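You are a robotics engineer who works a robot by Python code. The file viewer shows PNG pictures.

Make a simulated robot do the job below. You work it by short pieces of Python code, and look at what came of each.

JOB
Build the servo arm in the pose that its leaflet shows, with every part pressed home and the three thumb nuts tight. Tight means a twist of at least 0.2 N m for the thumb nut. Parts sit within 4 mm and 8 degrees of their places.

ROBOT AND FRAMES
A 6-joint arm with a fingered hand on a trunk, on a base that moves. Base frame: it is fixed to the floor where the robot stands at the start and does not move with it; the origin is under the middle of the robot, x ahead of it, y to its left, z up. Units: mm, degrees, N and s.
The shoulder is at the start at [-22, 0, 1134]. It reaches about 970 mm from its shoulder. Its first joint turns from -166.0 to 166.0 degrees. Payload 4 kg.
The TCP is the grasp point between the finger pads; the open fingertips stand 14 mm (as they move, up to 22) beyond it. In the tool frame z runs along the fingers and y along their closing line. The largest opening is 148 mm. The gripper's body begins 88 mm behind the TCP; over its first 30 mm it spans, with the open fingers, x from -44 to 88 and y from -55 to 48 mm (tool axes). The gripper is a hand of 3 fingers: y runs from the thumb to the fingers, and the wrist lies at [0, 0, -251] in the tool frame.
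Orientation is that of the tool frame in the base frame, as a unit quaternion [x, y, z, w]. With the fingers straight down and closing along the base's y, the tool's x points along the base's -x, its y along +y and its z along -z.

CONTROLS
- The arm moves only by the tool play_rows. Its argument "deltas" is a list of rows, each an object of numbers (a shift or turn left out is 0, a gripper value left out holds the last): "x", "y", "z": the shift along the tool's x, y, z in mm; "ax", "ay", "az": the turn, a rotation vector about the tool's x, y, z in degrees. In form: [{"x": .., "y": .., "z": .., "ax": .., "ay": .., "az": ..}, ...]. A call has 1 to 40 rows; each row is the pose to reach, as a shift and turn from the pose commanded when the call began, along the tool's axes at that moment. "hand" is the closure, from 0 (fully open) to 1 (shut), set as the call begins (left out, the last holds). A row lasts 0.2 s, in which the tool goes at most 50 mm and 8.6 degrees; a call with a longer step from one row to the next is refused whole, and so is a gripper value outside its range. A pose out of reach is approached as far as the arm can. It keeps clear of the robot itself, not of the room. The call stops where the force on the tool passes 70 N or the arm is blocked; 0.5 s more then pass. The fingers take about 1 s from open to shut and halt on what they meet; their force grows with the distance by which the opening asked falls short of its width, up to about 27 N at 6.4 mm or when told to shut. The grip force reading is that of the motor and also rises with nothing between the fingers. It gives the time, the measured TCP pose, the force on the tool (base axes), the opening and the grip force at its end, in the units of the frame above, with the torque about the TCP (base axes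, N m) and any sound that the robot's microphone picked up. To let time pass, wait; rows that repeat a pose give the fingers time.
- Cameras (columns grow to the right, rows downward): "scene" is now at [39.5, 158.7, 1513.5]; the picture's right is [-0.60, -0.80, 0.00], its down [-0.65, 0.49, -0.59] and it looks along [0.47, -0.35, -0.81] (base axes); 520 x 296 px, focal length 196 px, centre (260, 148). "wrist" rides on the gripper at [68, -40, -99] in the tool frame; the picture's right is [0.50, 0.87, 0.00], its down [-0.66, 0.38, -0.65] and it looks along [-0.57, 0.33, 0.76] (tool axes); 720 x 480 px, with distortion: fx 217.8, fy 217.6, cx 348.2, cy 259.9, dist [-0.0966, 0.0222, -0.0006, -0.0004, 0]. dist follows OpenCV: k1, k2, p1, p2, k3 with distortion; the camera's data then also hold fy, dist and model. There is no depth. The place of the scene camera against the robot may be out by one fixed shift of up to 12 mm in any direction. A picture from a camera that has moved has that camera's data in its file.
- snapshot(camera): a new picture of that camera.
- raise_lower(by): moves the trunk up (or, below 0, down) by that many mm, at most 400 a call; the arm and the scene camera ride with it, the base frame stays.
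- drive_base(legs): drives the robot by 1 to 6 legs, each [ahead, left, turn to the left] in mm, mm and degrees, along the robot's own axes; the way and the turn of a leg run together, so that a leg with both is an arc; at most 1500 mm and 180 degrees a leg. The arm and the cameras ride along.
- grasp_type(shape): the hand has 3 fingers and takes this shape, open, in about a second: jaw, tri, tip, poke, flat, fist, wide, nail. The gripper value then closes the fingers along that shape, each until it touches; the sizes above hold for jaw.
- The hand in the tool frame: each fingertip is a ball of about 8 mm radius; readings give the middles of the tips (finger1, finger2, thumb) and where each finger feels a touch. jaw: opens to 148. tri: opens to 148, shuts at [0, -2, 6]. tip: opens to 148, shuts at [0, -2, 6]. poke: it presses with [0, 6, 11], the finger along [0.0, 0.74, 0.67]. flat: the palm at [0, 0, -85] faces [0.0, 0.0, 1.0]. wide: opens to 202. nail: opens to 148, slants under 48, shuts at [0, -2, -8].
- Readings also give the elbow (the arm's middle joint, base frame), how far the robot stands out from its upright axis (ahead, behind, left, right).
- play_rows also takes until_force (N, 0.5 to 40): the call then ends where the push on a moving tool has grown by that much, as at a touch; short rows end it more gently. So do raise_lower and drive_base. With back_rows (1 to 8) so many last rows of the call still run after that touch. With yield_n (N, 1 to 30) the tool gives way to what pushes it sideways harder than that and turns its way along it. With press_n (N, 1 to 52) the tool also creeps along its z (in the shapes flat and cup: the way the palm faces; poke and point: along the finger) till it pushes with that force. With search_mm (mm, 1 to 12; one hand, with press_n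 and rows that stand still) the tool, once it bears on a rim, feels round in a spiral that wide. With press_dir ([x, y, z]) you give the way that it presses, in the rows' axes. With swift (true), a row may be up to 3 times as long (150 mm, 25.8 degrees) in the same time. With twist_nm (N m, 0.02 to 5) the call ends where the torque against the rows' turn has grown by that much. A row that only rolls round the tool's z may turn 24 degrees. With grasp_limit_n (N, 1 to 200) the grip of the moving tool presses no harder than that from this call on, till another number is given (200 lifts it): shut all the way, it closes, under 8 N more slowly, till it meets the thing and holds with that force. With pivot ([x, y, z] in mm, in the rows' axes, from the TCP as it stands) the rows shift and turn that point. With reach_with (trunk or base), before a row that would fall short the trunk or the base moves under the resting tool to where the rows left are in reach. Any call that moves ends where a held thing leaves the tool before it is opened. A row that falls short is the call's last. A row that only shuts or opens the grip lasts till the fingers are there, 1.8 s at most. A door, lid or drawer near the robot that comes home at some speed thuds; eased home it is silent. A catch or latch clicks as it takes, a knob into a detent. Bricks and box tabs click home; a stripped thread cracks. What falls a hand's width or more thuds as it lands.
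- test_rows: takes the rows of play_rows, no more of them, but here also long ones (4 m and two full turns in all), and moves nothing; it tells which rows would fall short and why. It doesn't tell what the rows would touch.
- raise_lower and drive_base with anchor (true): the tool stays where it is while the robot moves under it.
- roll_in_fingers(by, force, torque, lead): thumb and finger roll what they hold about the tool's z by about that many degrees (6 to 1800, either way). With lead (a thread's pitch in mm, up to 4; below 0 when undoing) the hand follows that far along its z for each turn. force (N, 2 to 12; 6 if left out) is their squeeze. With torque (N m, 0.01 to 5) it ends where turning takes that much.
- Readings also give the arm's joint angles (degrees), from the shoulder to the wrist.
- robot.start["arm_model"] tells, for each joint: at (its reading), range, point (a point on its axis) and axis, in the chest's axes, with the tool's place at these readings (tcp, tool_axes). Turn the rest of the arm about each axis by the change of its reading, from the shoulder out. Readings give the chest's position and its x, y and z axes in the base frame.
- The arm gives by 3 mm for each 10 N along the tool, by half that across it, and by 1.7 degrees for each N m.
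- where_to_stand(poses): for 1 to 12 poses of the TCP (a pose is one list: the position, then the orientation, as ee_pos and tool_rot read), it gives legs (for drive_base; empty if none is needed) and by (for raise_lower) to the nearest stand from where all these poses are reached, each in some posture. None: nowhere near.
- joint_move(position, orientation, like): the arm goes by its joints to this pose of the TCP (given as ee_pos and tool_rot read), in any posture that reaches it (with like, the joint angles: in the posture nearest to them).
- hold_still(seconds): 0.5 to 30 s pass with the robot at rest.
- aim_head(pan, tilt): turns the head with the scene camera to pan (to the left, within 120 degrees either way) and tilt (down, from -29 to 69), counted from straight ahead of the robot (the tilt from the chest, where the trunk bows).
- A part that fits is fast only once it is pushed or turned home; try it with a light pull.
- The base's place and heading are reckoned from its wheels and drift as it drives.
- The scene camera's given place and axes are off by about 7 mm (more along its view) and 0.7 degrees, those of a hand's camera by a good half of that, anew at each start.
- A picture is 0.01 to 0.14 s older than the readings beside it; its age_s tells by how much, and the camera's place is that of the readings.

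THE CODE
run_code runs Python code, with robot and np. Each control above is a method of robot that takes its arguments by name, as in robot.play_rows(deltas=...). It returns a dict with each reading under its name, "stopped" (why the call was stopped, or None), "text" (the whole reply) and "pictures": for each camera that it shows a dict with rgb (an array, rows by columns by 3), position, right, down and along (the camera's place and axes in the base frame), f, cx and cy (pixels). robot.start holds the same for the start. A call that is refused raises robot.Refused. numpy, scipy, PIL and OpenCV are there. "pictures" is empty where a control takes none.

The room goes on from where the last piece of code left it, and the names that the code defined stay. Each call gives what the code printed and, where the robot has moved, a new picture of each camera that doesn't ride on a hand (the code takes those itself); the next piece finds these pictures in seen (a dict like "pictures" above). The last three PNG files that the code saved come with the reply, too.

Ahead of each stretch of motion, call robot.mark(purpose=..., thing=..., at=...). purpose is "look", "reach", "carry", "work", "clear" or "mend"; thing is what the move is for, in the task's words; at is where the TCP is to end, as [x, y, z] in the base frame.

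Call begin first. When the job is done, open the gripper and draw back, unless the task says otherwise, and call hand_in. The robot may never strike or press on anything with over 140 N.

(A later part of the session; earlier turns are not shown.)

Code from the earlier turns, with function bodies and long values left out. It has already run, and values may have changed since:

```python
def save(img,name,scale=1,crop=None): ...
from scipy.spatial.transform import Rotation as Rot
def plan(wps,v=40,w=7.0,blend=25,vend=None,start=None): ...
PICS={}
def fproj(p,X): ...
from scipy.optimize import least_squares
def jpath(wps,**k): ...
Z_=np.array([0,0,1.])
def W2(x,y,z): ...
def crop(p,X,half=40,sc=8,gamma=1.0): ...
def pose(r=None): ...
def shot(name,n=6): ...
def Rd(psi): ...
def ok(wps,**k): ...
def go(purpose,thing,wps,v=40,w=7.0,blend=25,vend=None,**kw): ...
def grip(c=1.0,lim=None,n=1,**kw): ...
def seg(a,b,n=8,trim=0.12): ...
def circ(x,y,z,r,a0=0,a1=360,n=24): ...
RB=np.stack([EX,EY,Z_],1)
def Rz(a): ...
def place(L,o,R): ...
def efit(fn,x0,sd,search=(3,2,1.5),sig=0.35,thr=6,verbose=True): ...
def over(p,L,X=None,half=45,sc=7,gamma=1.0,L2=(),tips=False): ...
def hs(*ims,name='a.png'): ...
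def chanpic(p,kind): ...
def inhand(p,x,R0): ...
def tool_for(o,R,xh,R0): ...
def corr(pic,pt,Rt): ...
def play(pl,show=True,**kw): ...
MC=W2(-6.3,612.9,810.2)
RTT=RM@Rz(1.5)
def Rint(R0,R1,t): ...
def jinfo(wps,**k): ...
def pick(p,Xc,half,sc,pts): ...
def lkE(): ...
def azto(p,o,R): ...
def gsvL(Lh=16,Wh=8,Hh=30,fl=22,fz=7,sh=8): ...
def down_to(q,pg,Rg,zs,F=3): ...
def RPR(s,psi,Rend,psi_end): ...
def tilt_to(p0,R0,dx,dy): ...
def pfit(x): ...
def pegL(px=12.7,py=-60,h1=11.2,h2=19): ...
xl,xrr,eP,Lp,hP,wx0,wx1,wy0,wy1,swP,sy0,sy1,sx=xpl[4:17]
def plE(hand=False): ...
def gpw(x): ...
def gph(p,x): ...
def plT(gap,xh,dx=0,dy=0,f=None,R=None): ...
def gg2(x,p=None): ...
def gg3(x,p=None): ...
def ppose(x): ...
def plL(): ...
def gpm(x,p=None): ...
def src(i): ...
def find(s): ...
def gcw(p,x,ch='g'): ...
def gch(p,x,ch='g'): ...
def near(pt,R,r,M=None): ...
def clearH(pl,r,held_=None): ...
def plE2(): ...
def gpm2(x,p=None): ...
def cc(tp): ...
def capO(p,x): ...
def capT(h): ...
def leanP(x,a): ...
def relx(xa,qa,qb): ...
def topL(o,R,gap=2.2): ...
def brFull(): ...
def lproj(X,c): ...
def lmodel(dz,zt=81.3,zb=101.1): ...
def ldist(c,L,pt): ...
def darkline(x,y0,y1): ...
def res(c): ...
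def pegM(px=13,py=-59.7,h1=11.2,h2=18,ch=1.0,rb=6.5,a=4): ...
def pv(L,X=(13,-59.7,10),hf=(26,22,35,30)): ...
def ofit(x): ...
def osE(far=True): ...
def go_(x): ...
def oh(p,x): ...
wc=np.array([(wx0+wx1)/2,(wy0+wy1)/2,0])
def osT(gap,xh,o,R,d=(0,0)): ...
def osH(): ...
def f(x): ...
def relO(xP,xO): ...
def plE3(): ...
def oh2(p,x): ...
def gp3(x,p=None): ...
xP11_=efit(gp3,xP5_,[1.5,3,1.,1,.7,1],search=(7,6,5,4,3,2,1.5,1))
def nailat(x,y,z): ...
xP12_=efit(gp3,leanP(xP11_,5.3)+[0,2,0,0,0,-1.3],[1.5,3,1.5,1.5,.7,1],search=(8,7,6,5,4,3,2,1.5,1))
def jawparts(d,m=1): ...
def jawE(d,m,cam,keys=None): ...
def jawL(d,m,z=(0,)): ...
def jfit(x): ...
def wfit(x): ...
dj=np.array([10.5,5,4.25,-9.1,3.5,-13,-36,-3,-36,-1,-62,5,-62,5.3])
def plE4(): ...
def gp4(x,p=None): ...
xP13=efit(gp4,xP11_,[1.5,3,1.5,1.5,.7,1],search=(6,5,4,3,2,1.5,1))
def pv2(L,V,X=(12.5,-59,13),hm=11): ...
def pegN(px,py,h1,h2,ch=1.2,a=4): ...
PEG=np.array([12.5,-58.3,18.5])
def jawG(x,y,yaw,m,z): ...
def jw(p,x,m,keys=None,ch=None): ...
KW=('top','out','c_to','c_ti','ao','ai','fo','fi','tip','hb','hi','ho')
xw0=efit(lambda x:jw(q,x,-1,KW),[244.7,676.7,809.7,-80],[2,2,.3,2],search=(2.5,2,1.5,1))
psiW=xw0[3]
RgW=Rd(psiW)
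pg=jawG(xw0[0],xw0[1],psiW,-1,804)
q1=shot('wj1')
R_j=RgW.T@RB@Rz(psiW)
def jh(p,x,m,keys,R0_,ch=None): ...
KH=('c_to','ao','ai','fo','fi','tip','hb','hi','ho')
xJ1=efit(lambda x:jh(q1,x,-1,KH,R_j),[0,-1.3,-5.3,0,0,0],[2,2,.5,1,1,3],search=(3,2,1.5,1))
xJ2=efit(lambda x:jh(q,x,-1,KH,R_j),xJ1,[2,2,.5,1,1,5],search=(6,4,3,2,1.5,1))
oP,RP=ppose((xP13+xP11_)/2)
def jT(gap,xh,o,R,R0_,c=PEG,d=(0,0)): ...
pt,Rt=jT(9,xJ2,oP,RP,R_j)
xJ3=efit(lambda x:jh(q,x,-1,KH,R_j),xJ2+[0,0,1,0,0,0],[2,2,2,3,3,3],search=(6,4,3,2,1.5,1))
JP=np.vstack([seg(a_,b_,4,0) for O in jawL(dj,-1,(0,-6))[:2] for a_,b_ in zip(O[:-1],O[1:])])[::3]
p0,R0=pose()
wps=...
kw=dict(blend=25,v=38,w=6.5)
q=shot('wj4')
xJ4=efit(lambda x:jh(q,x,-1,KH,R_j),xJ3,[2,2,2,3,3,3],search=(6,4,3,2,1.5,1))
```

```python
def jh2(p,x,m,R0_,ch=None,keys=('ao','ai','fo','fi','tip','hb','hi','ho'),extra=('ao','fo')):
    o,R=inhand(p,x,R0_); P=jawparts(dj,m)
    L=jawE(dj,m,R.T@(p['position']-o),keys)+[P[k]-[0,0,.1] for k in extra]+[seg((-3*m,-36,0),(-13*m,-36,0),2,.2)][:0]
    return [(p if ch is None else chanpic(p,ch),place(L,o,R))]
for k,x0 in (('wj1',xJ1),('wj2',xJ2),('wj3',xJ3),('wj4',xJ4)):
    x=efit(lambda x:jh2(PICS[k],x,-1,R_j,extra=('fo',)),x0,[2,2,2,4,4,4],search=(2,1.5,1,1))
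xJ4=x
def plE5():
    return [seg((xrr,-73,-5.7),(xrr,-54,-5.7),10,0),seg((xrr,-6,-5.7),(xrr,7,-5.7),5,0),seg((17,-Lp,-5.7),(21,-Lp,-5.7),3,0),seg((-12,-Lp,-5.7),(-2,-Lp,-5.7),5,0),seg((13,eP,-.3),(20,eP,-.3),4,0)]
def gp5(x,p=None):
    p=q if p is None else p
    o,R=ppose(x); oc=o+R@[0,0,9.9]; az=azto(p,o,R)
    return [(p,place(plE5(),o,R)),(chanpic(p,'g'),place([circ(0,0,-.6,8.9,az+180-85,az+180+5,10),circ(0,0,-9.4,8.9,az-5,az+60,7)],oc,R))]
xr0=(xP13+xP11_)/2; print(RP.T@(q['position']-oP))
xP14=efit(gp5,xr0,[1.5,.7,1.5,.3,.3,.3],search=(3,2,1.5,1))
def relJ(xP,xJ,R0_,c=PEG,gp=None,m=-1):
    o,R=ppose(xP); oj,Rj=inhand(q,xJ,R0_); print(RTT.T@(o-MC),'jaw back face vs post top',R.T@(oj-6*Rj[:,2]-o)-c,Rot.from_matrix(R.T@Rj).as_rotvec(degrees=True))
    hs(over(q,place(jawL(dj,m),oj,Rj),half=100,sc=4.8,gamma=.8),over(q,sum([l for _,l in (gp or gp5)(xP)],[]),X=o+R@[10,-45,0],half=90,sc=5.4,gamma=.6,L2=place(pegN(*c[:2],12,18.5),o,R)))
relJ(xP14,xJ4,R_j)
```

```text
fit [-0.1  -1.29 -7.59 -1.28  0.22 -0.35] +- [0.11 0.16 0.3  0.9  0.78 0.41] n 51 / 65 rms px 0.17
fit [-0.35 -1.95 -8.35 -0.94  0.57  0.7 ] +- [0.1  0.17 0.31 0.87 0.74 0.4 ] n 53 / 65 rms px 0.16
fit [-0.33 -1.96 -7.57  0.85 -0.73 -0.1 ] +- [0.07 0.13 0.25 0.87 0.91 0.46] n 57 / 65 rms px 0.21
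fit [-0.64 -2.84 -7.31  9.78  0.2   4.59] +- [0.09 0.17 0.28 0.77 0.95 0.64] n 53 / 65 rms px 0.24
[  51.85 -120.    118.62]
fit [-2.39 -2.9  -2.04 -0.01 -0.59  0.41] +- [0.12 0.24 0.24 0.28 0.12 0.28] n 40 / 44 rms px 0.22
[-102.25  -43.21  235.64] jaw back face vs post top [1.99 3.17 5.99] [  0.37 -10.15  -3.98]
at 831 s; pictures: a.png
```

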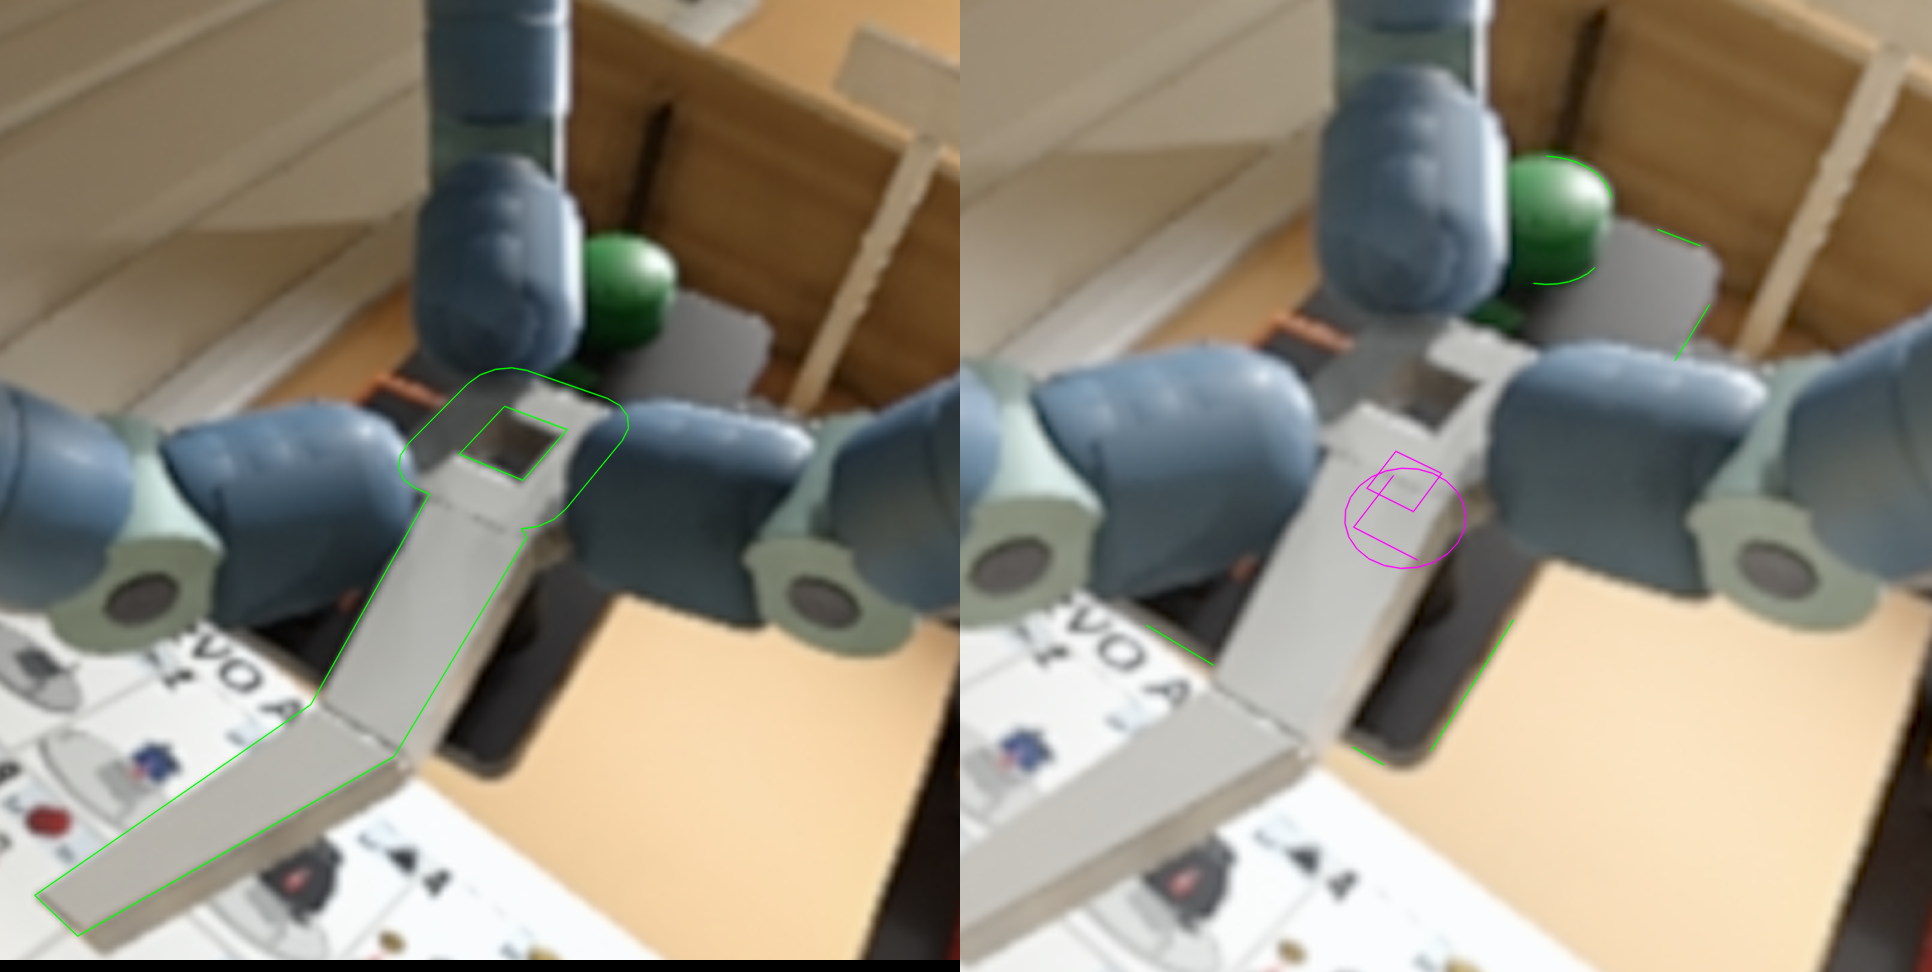

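```python
def hcrop(p,c=(8,-2,-6),half=42,sc=11,g=.8,L=None):
    X=p['tcp']+p['R']@np.array(c,float); return over(p,L or [],X=X,half=half,sc=sc,gamma=g)
a3=PICS['wj3']
save(np.vstack([np.hstack([hcrop(a3,g=1.3),hcrop(q,g=.8)]),np.hstack([hcrop(a3,(48,-5,-6),52,8.885,1.3),hcrop(q,(48,-5,-6),52,8.885,.8)])]),'a.png')
```

```text
at 831 s; pictures: a.png
```

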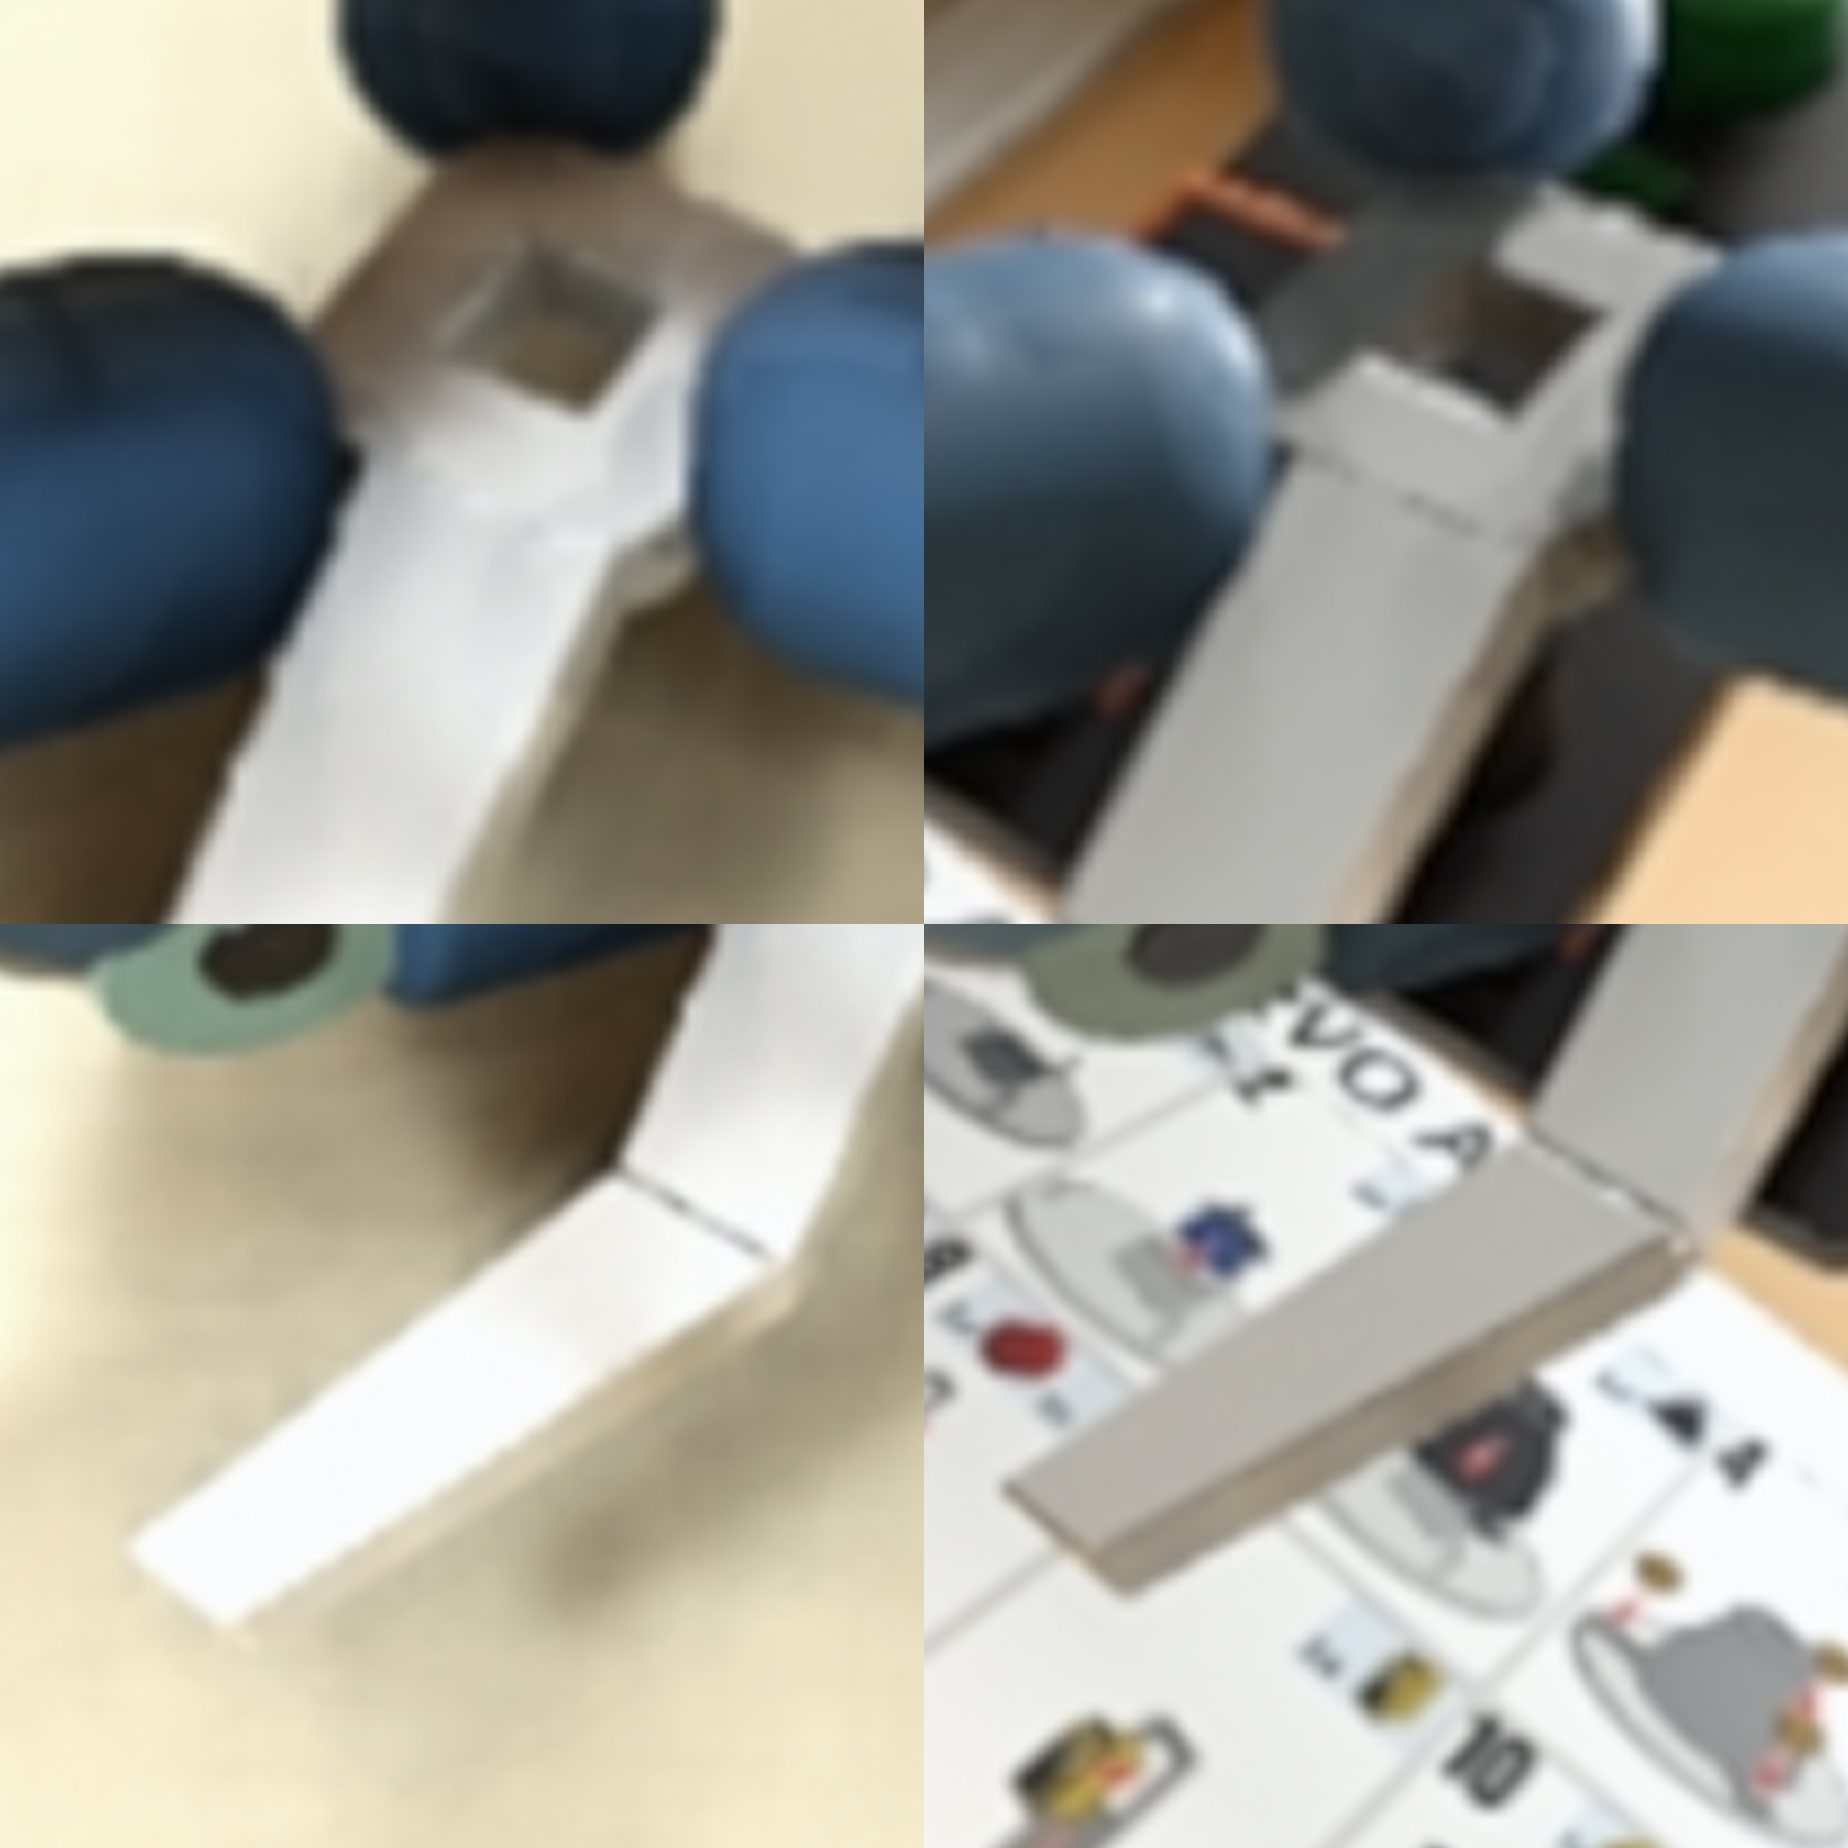

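```python
def cfit(p,top,bot,off,th=5.3):
    uv=np.vstack([pick(p,p['tcp']+p['R']@[8,-2,-6.],42,11,np.array(top)-[off,0]),pick(p,p['tcp']+p['R']@[48,-5,-6.],52,8.885,np.array(bot)-[off,924])])
    Pm=np.array([(4.25,-4.25,0),(4.25,4.25,0),(-4.25,4.25,0),(-4.25,-4.25,0),(-5,-62,0),(1,-62,0),(1,-62,-th),(3,-36,0),(13,-36,0),(13,-36,-th)])
    w=np.array([1,1,.5,.4,1,1,.8,1,1,.4])
    def f(x):
        o,R=inhand(p,x,R_j); return ((fproj(p,o+Pm@R.T)-uv)*w[:,None]).ravel()/.4
    z=least_squares(f,[0,-2,-7,0,0,0]); print(z.x.round(2),'+-',np.sqrt(np.diag(np.linalg.inv(z.jac.T@z.jac))).round(2),z.fun.round(1)); return z.x
for th in (5,6):
    c3=cfit(a3,[(585,415),(668,303),(530,243),(440,345)],[(128,1548),(225,1630),(252,1650),(620,1170),(778,1265),(797,1293)],0,th)
    c4=cfit(q,[(1513,412),(1608,312),(1470,252),(1385,345)],[(1005,1487),(1098,1553),(1128,1595),(1530,1128),(1688,1233),(1708,1268)],924,th)
```

```text
[-0.41 -1.81 -7.02  1.03 -2.03  0.55] +- [0.08 0.16 0.28 1.55 0.52 0.28] [ 0.5 -1.8 -1.2  1.   0.9  1.   1.1 -0.7  0.7 -0.6  0.7  1.2 -2.  -0.1  1.5  0.8 -1.5 -0.4  0.2 -1.3]
[-1.2  -2.09 -6.14  2.18  2.52  2.51] +- [0.09 0.16 0.26 1.38 0.48 0.27] [-0.7 -1.9 -0.6  0.8  0.7  0.9  1.7 -0.4  0.2  2.   0.1 -1.7 -1.4 -0.4  1.4  0.2 -0.6  0.9  0.9 -1.1]
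[-0.43 -1.75 -7.08 -1.12 -1.95  0.42] +- [0.08 0.16 0.28 1.52 0.53 0.28] [ 0.7 -1.8 -0.9  0.9  1.   1.4  1.2 -0.4  1.3 -0.   0.6  1.4 -2.8 -0.5  1.4  1.  -1.8 -0.9  0.3 -2. ]
[-1.24 -2.04 -6.19  0.57  2.49  2.52] +- [0.09 0.16 0.26 1.36 0.48 0.27] [-0.6 -1.8 -0.4  0.8  0.7  1.3  1.8 -0.1  0.7  2.7  0.2 -1.3 -2.3 -1.3  1.4  0.4 -0.7  0.4  1.  -2.1]
at 831 s; pictures: none, as the robot has not moved
```

```python
dj[-1]=6.0
xJ4=efit(lambda x:jh2(q,x,-1,R_j,extra=('fo','top')),[-1.1,-2.2,-6.2,2,2,2.6],[1,1,.7,2,2,2],search=(2,1.5,1,1))
xJa=np.array([-1.05,-2.25,-6.3,3,1.8,2.8])
def plE5(): return [seg((xrr,-73,-5.7),(xrr,-54,-5.7),10,0),seg((17,-Lp,-5.7),(21,-Lp,-5.7),3,0),seg((-12,-Lp,-5.7),(-2,-Lp,-5.7),5,0)]
def gp5b(x,p=None):
    p=q if p is None else p
    o,R=ppose(x); return [(p,place(plE5(),o,R))]
for dpt in (-1.5,0.2):
    x0=xr0.copy(); x0[1]=dpt
    xP14=efit(gp5b,x0,[2,.02,2,.02,.02,.02],search=(3,2,1.5,1))
    o,R=ppose(xP14)
    for xj__ in (xJ4,xJa):
        oj,Rj=inhand(q,xj__,R_j); print(RTT.T@(o-MC),R.T@(oj-6*Rj[:,2]-o)-PEG,Rot.from_matrix(R.T@Rj).as_rotvec(degrees=True))
relJ(xP14,xJa,R_j,gp=gp5b)
```

```text
fit [-0.92 -2.42 -6.66  8.29  2.81  2.72] +- [0.08 0.1  0.15 0.66 0.44 0.33] n 63 / 71 rms px 0.27
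fit [-2.57 -1.5  -2.2  -0.08 -0.55  0.34] +- [0.08 0.02 0.12 0.02 0.02 0.02] n 15 / 18 rms px 0.19
[-102.42  -41.81  235.49] [1.72 3.37 6.6 ] [-2.18 -8.61 -2.07]
[-102.42  -41.81  235.49] [1.   3.61 6.19] [-1.19 -3.32 -2.13]
fit [-2.93  0.2  -1.61 -0.08 -0.55  0.34] +- [0.08 0.02 0.12 0.02 0.02 0.02] n 14 / 18 rms px 0.14
[-102.79  -40.11  236.07] [2.1  2.83 8.32] [-2.18 -8.61 -2.07]
[-102.79  -40.11  236.07] [1.38 3.08 7.9 ] [-1.19 -3.32 -2.13]
[-102.79  -40.11  236.07] jaw back face vs post top [1.38 3.08 7.9 ] [-1.19 -3.32 -2.13]
at 831 s; pictures: a.png
```

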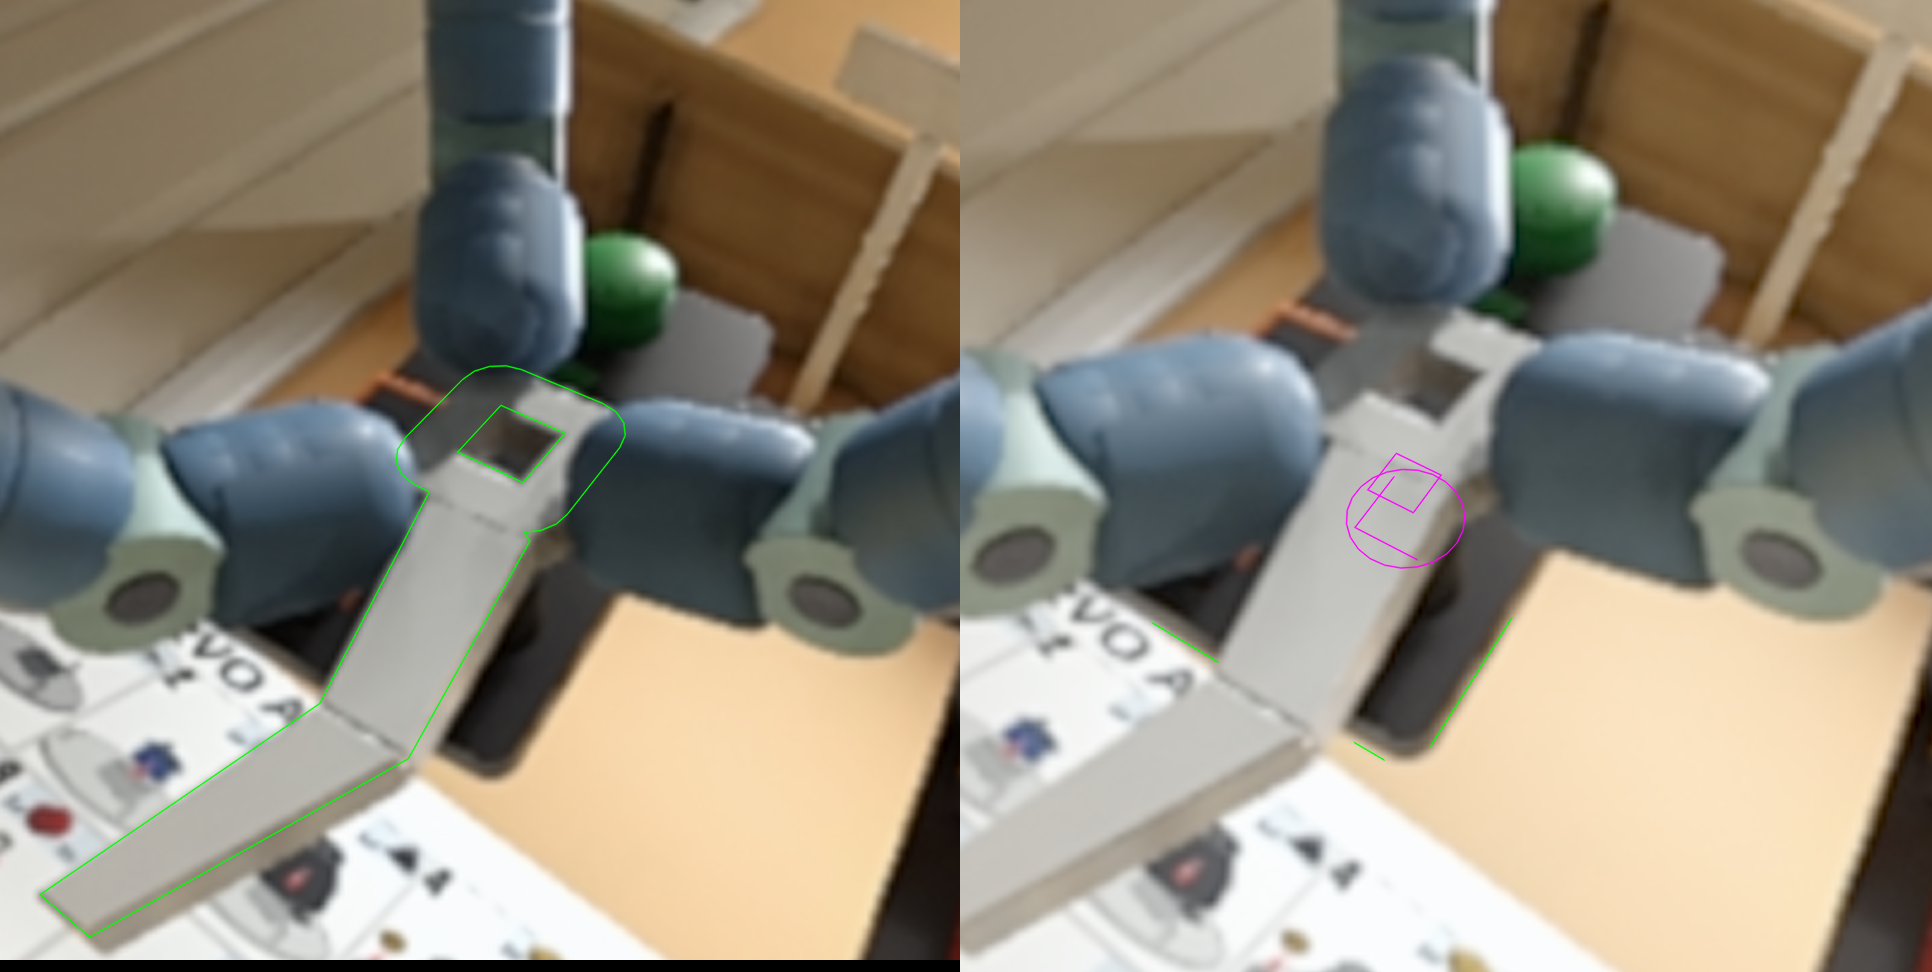

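```python
xJa=np.array([-1.0,-2.3,-6.4,5,2.2,2.8])
oP,RP=ppose(xP14)
P=[corr(q,*jT(g,xJa,oP,RP,R_j,d=(0,0.15))) for g in (6,4,2.2,0.8)]
p0,R0=pose(); P=[((p0+P[0][0])/2,Rint(R0,P[0][1],.55))]+P
r=play(P,until_force=2.5)
q=shot('wj5')
xJ5=efit(lambda x:jh2(q,x,-1,R_j,extra=('fo','top')),xJ4,[1,1,.7,2,2,2],search=(3,2,1.5,1))
def plE5(): return [seg((xrr,-73,-5.7),(xrr,-60,-5.7),8,0),seg((-14,-Lp,-5.7),(-4,-Lp,-5.7),6,0),seg((15,-Lp,-5.7),(19,-Lp,-5.7),3,0)]
xP15=efit(gp5b,xP14,[2,.02,2,.02,.02,.02],search=(3,2,1.5,1))
relJ(xP15,xJ5-xJ4+xJa,R_j,gp=gp5b)
```

```text
t 832.0 bench [-101.55  563.52  985.29] off [-0.95 -0.51 -0.28] [-0.04  0.04  0.22] F [ 1.   -0.68  0.7 ] T [-0.02  0.04  0.  ] open 21.8 gf 7.1
    fingertips: [[15.8, 7.6, -9.4], [-15.9, 8.5, -9.1], [0.0, -18.6, -9.2]]
    touch: [[9.8, 8.4, -2.1], [-11.1, 6.1, -2.1], [0.9, -13.0, -5.7]]
    joint angles: [-68.8, 55.0, 0.0, 114.5, -111.8, 97.9, 73.1]
fit [-0.7  -2.94 -6.84  5.85  2.21  2.24] +- [0.08 0.11 0.15 0.66 0.49 0.33] n 61 / 71 rms px 0.27
fit [-4.36  0.2  -2.38 -0.08 -0.55  0.34] +- [0.08 0.02 0.1  0.02 0.02 0.02] n 17 / 17 rms px 0.21
[-104.21  -40.11  235.3 ] jaw back face vs post top [ 0.8  -1.31  1.78] [0.65 2.77 0.42]
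at 832 s; pictures: scene, a.png
```

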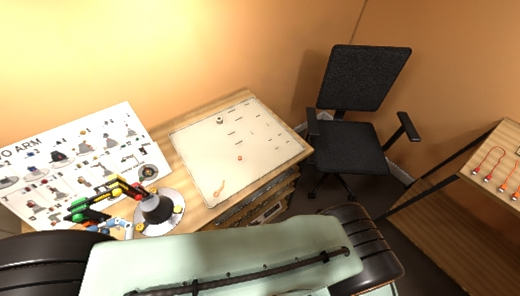

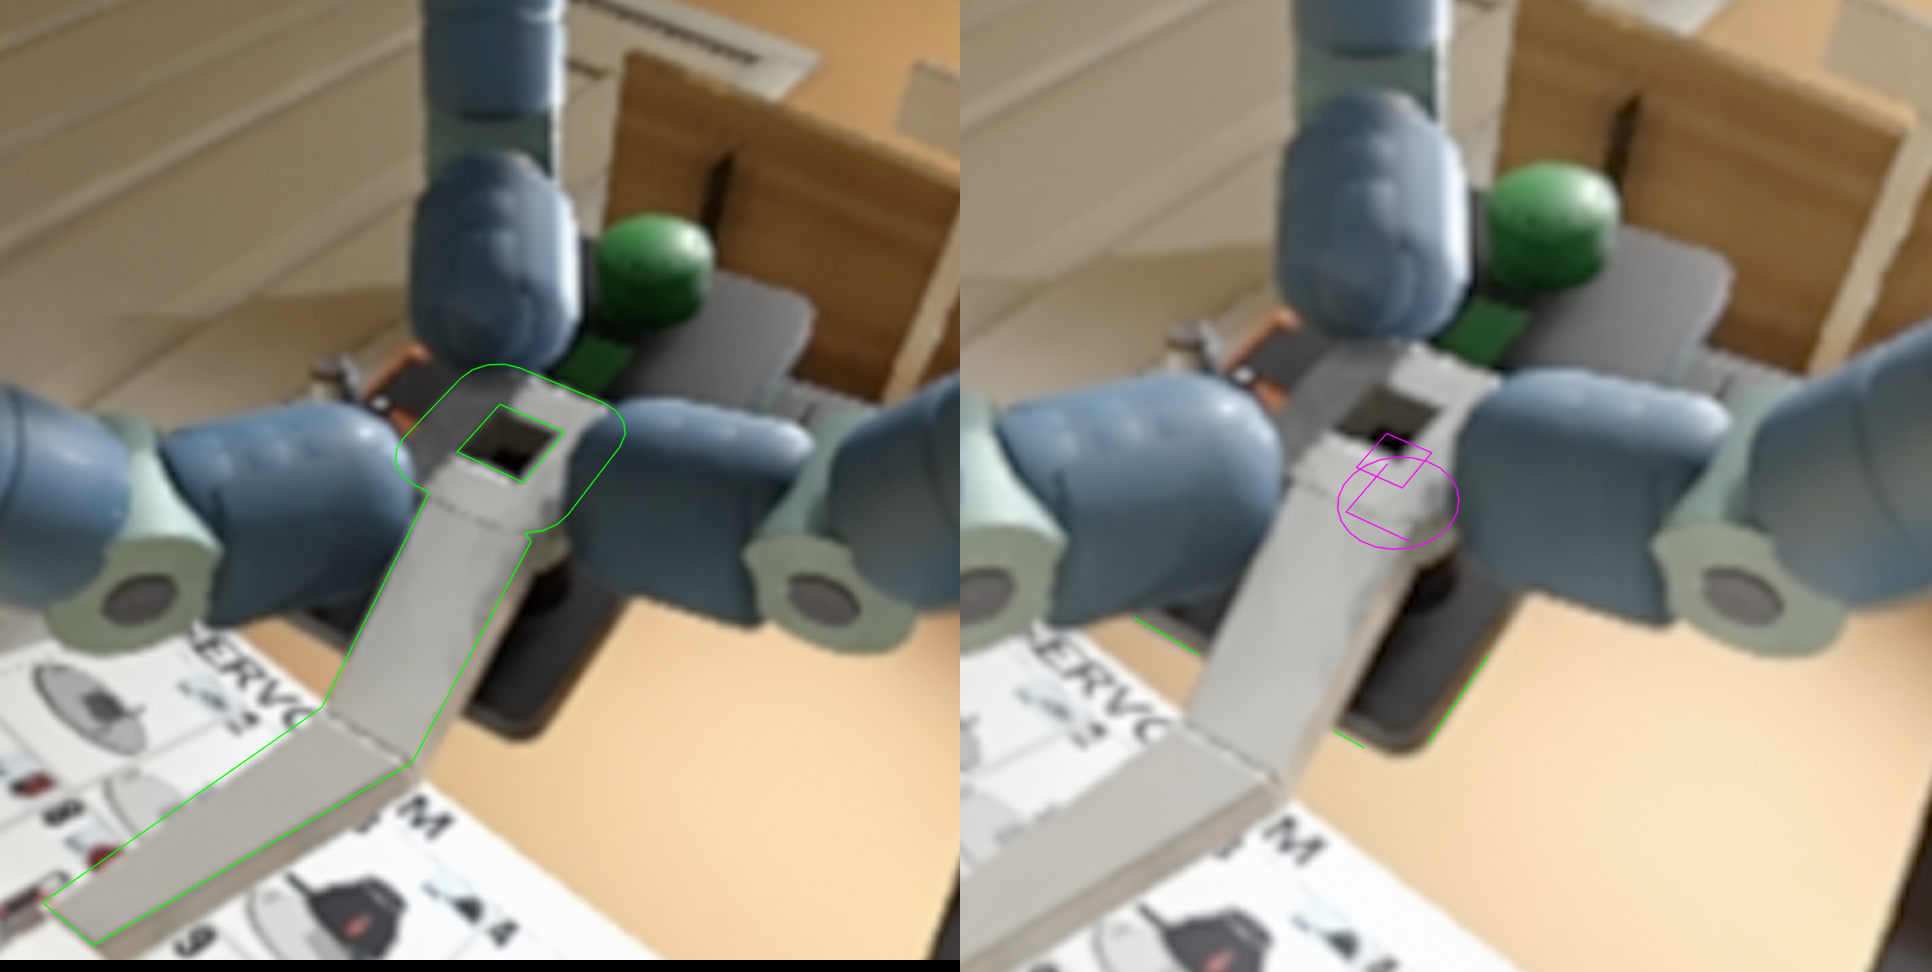

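```python
def gp6(x,p,stripe=False):
    o,R=ppose(x); oc=o+R@[0,0,9.9]; az=azto(p,o,R); ol=o+R@[88.25,-95.4,-34.4]
    out=[(p,place(plE5()+[seg((xrr,-4,-5.7),(xrr,7,-5.7),5,0),seg((13,eP,-.3),(20,eP,-.3),4,0)],o,R)),(chanpic(p,'g'),place([circ(0,0,-.6,8.9,az+180-85,az+180+5,10),circ(0,0,-9.4,8.9,az-5,az+60,7)],oc,R)),
         (p,place([seg((-15,12,-5.7),(-15,70,-5.7),12,0)],ol,R)),(chanpic(p,'r'),place(lkE()[1],ol,R))]
    return out
ims=[]
for k in ('wj4','wj5'):
    p=PICS[k]; x=efit(lambda x:gp6(x,p),xP14+[0,-1.5,0,0,0,0],[2,3,2,1,1,1],search=(4,3,2,1.5,1)); o,R=ppose(x)
    oj,Rj=inhand(p,xJa if k=='wj4' else xJ5-xJ4+xJa,R_j)
    print(k,RTT.T@(o-MC),'peg',RTT.T@(o+R@PEG-MC),'jaw rel',R.T@(oj-6*Rj[:,2]-o)-PEG)
    ims.append(over(p,sum([l for _,l in gp6(x,p)],[]),X=o+R@[35,-50,0],half=150,sc=3.2,gamma=.6))
hs(*ims)
def hc2(p):
    X=p['tcp']+p['R']@[0,-2,-4.]; b=crop(p,X,14,34,1)[0].astype(np.float32); return (np.clip(b/90,0,1)**.8*255).astype(np.uint8)
hs(hc2(PICS['wj4']),hc2(q),name='b.png')
```

```text
fit [-2.42 -3.44 -2.72 -0.35 -0.94  0.49] +- [0.09 0.18 0.15 0.29 0.13 0.2 ] n 65 / 83 rms px 0.23
wj4 [-102.27  -43.75  234.97] peg [-85.74 -60.27 177.08] jaw rel [0.63 3.77 4.16]
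fit [-3.17 -3.1  -4.17 -1.01 -0.81  0.64] +- [0.08 0.16 0.15 0.22 0.13 0.17] n 64 / 83 rms px 0.21
wj5 [-103.03  -43.41  233.51] peg [-86.58 -60.55 175.78] jaw rel [-0.76  0.1  -2.39]
at 832 s; pictures: a.png, b.png
```

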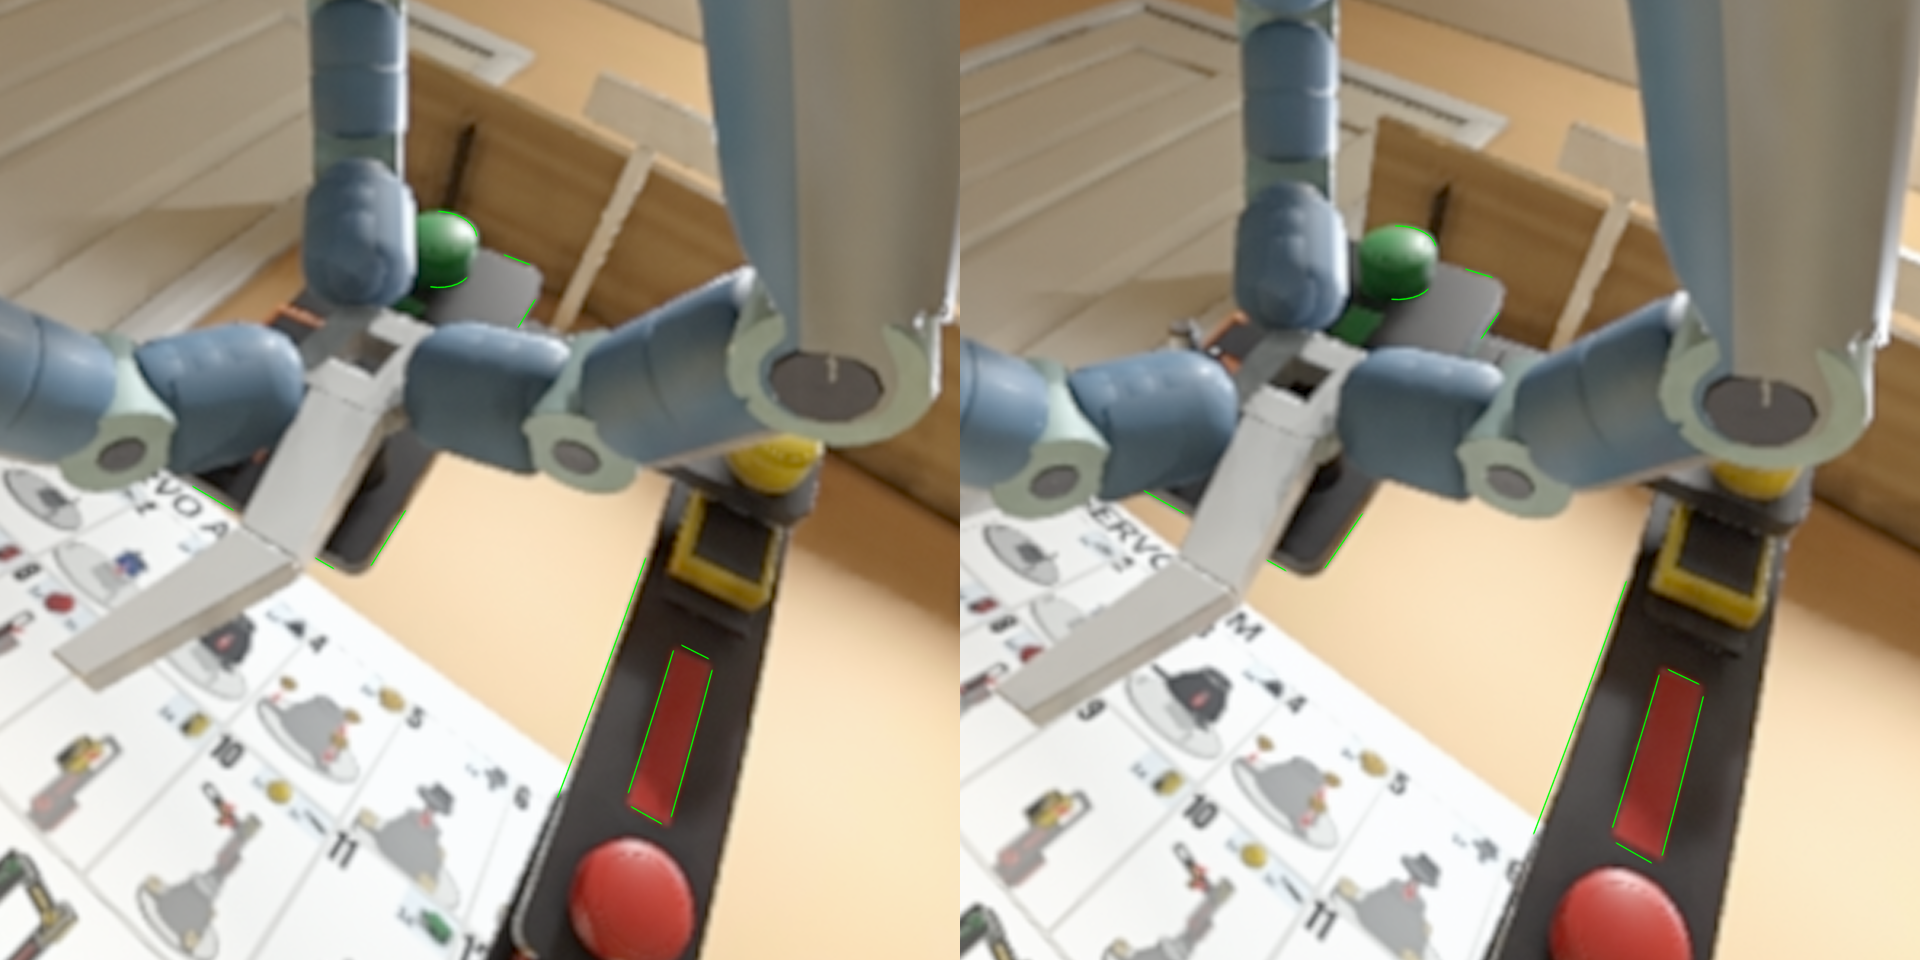

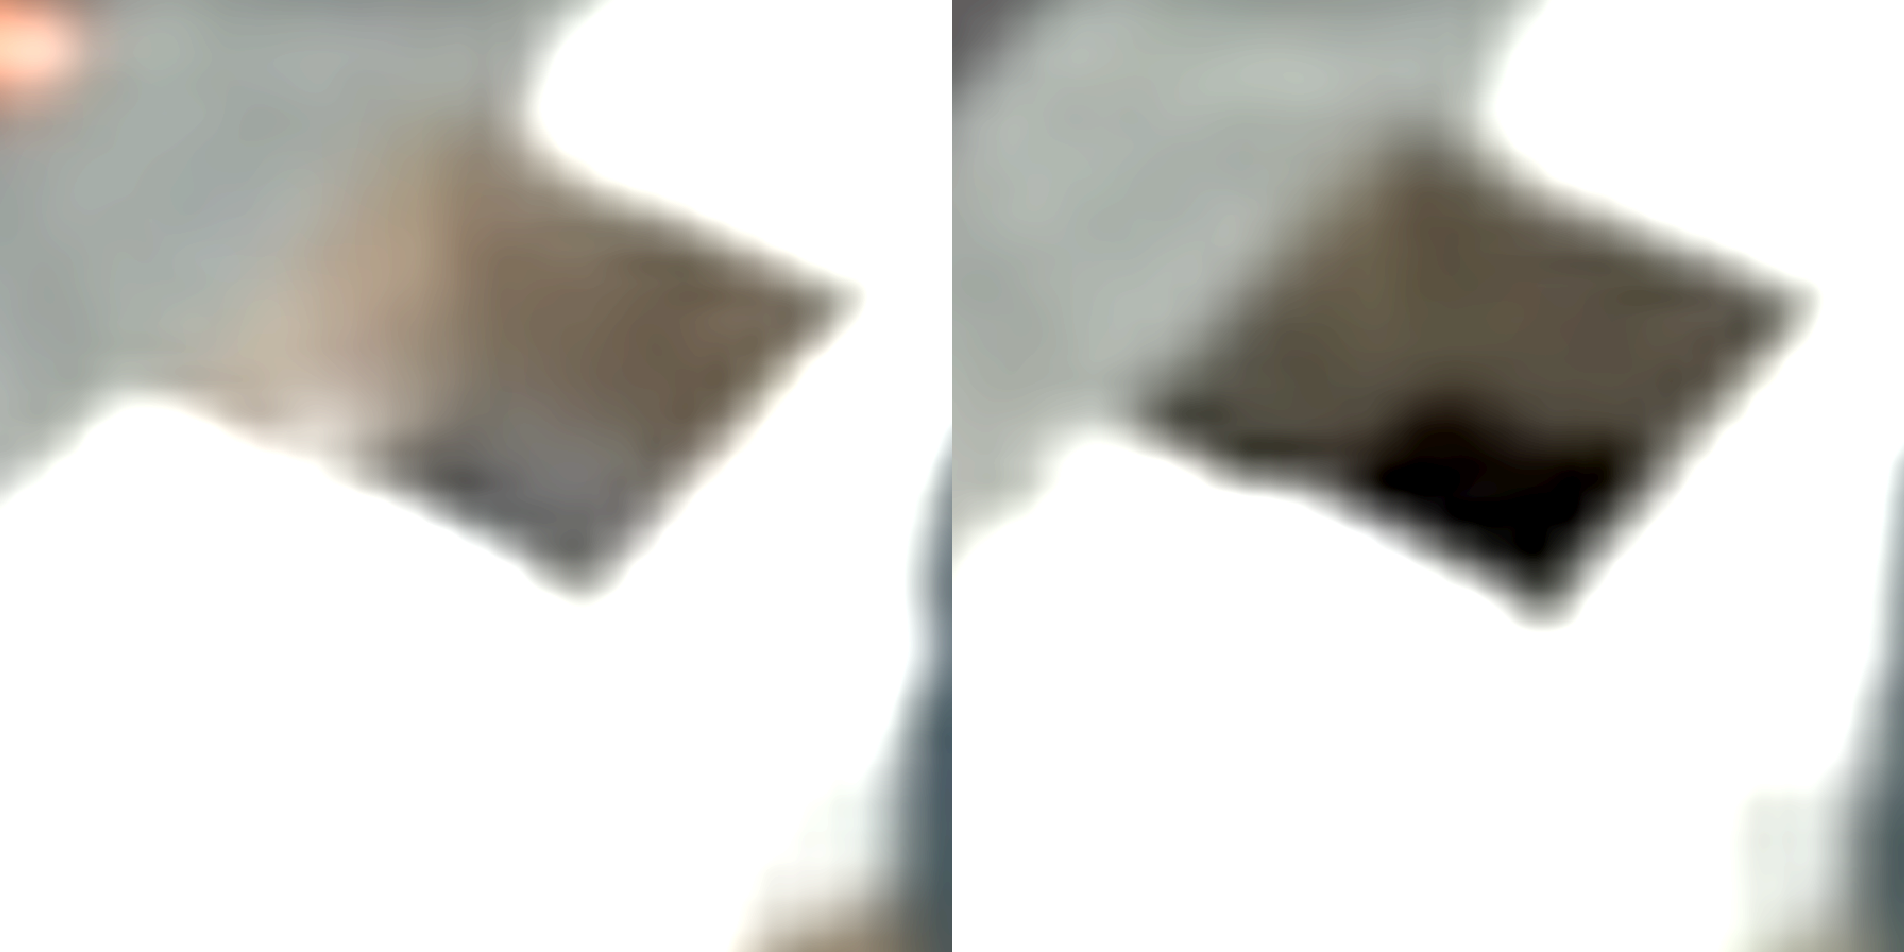

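```python
oa,Ra=ppose(xP11_); ob_,Rb2=ppose(xP12_)
def follow(p0,R0,c_w,c_l,ts,rot=1.0):
    """hand poses that ride with the plate's point c_l (now at c_w) as the arm leans back"""
    d=(ob_+Rb2@c_l)-(oa+Ra@c_l); rv=Rot.from_matrix(Rb2@Ra.T).as_rotvec()*rot; out=[]
    for t in ts:
        Rw=Rot.from_rotvec(rv*t).as_matrix(); out.append((c_w+d*t+Rw@(p0-c_w),Rw@R0))
    return out
print(RTT.T@((ob_+Rb2@PEG)-(oa+Ra@PEG)))
p0,R0=pose(); ax=-RP[:,2]; lat=RP@[0.3,0.8,0]
pl=[(p0+lat+ax*s,R0) for s in (0.8,2.1,3.4,4.6)]
cw=pl[-1][0]+R0@[-1,-2.3,-3.4]
pl+=follow(pl[-1][0],R0,cw,PEG,(.15,.32,.5,.66,.8,.92,1.0)); pe,Re=pl[-1]; ax2=-Rb2[:,2]
pl+=[(pe+ax2*s+Z_*0.1*s,Re) for s in (1,2,3,4,5,6)]
plW=pl
robot.mark(purpose='work',thing='white jaw',at=[float(v) for v in pe])
r=play(pl,until_force=4.5)
q=shot('wj6')
xJ6=efit(lambda x:jh2(q,x,-1,R_j,extra=('fo','top')),xJ5,[1,1,1.5,3,3,3],search=(6,5,4,3,2,1.5,1))
xq5=efit(lambda x:gp6(x,PICS['wj5']),xP14+[0,-1.5,0,0,0,0],[2,3,2,1,1,1],search=(4,3,2,1.5,1),verbose=False)
xP16=efit(lambda x:gp6(x,q),xq5+xP12_-xP11_,[2,3,2,1,1,1],search=(8,6,5,4,3,2,1.5,1))
relJ(xP16,xJ6-xJ4+xJa,R_j,gp=lambda x:gp6(x,q))
```

```text
[-1.42  8.74  4.85]
t 836.0 bench [-100.64  577.54  992.19] off [-0.62 -2.66  0.41] [ 0.07 -0.12  0.09] F [ 0.04 -2.62 -1.2 ] T [-0.03 -0.   -0.01] open 22.7 gf 7.5
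    fingertips: [[15.1, 7.7, -9.6], [-15.9, 8.5, -9.1], [0.0, -18.6, -9.2]]
    touch: [[10.1, 8.0, -3.1], [-11.3, 7.2, -1.9], [-1.4, -13.5, -4.0]]
    joint angles: [-67.6, 51.2, 0.0, 114.9, -111.5, 92.1, 69.7]
    heard: snap
    stopped in row 17: the force on the tool changed by as much as was asked; the commanded pose now lies on the row's line, as far along as the tool got
fit [-1.07 -2.81 -7.42  5.83  4.27  2.18] +- [0.07 0.12 0.15 0.7  0.53 0.37] n 61 / 71 rms px 0.26
fit [-2.67 10.63  1.82 -5.81 -0.17 -0.12] +- [0.08 0.16 0.15 0.24 0.13 0.18] n 59 / 83 rms px 0.21
[-102.52  -29.68  239.5 ] jaw back face vs post top [-0.95  0.67 -8.11] [-0.13  2.26  1.6 ]
at 836 s; pictures: scene, a.png
```

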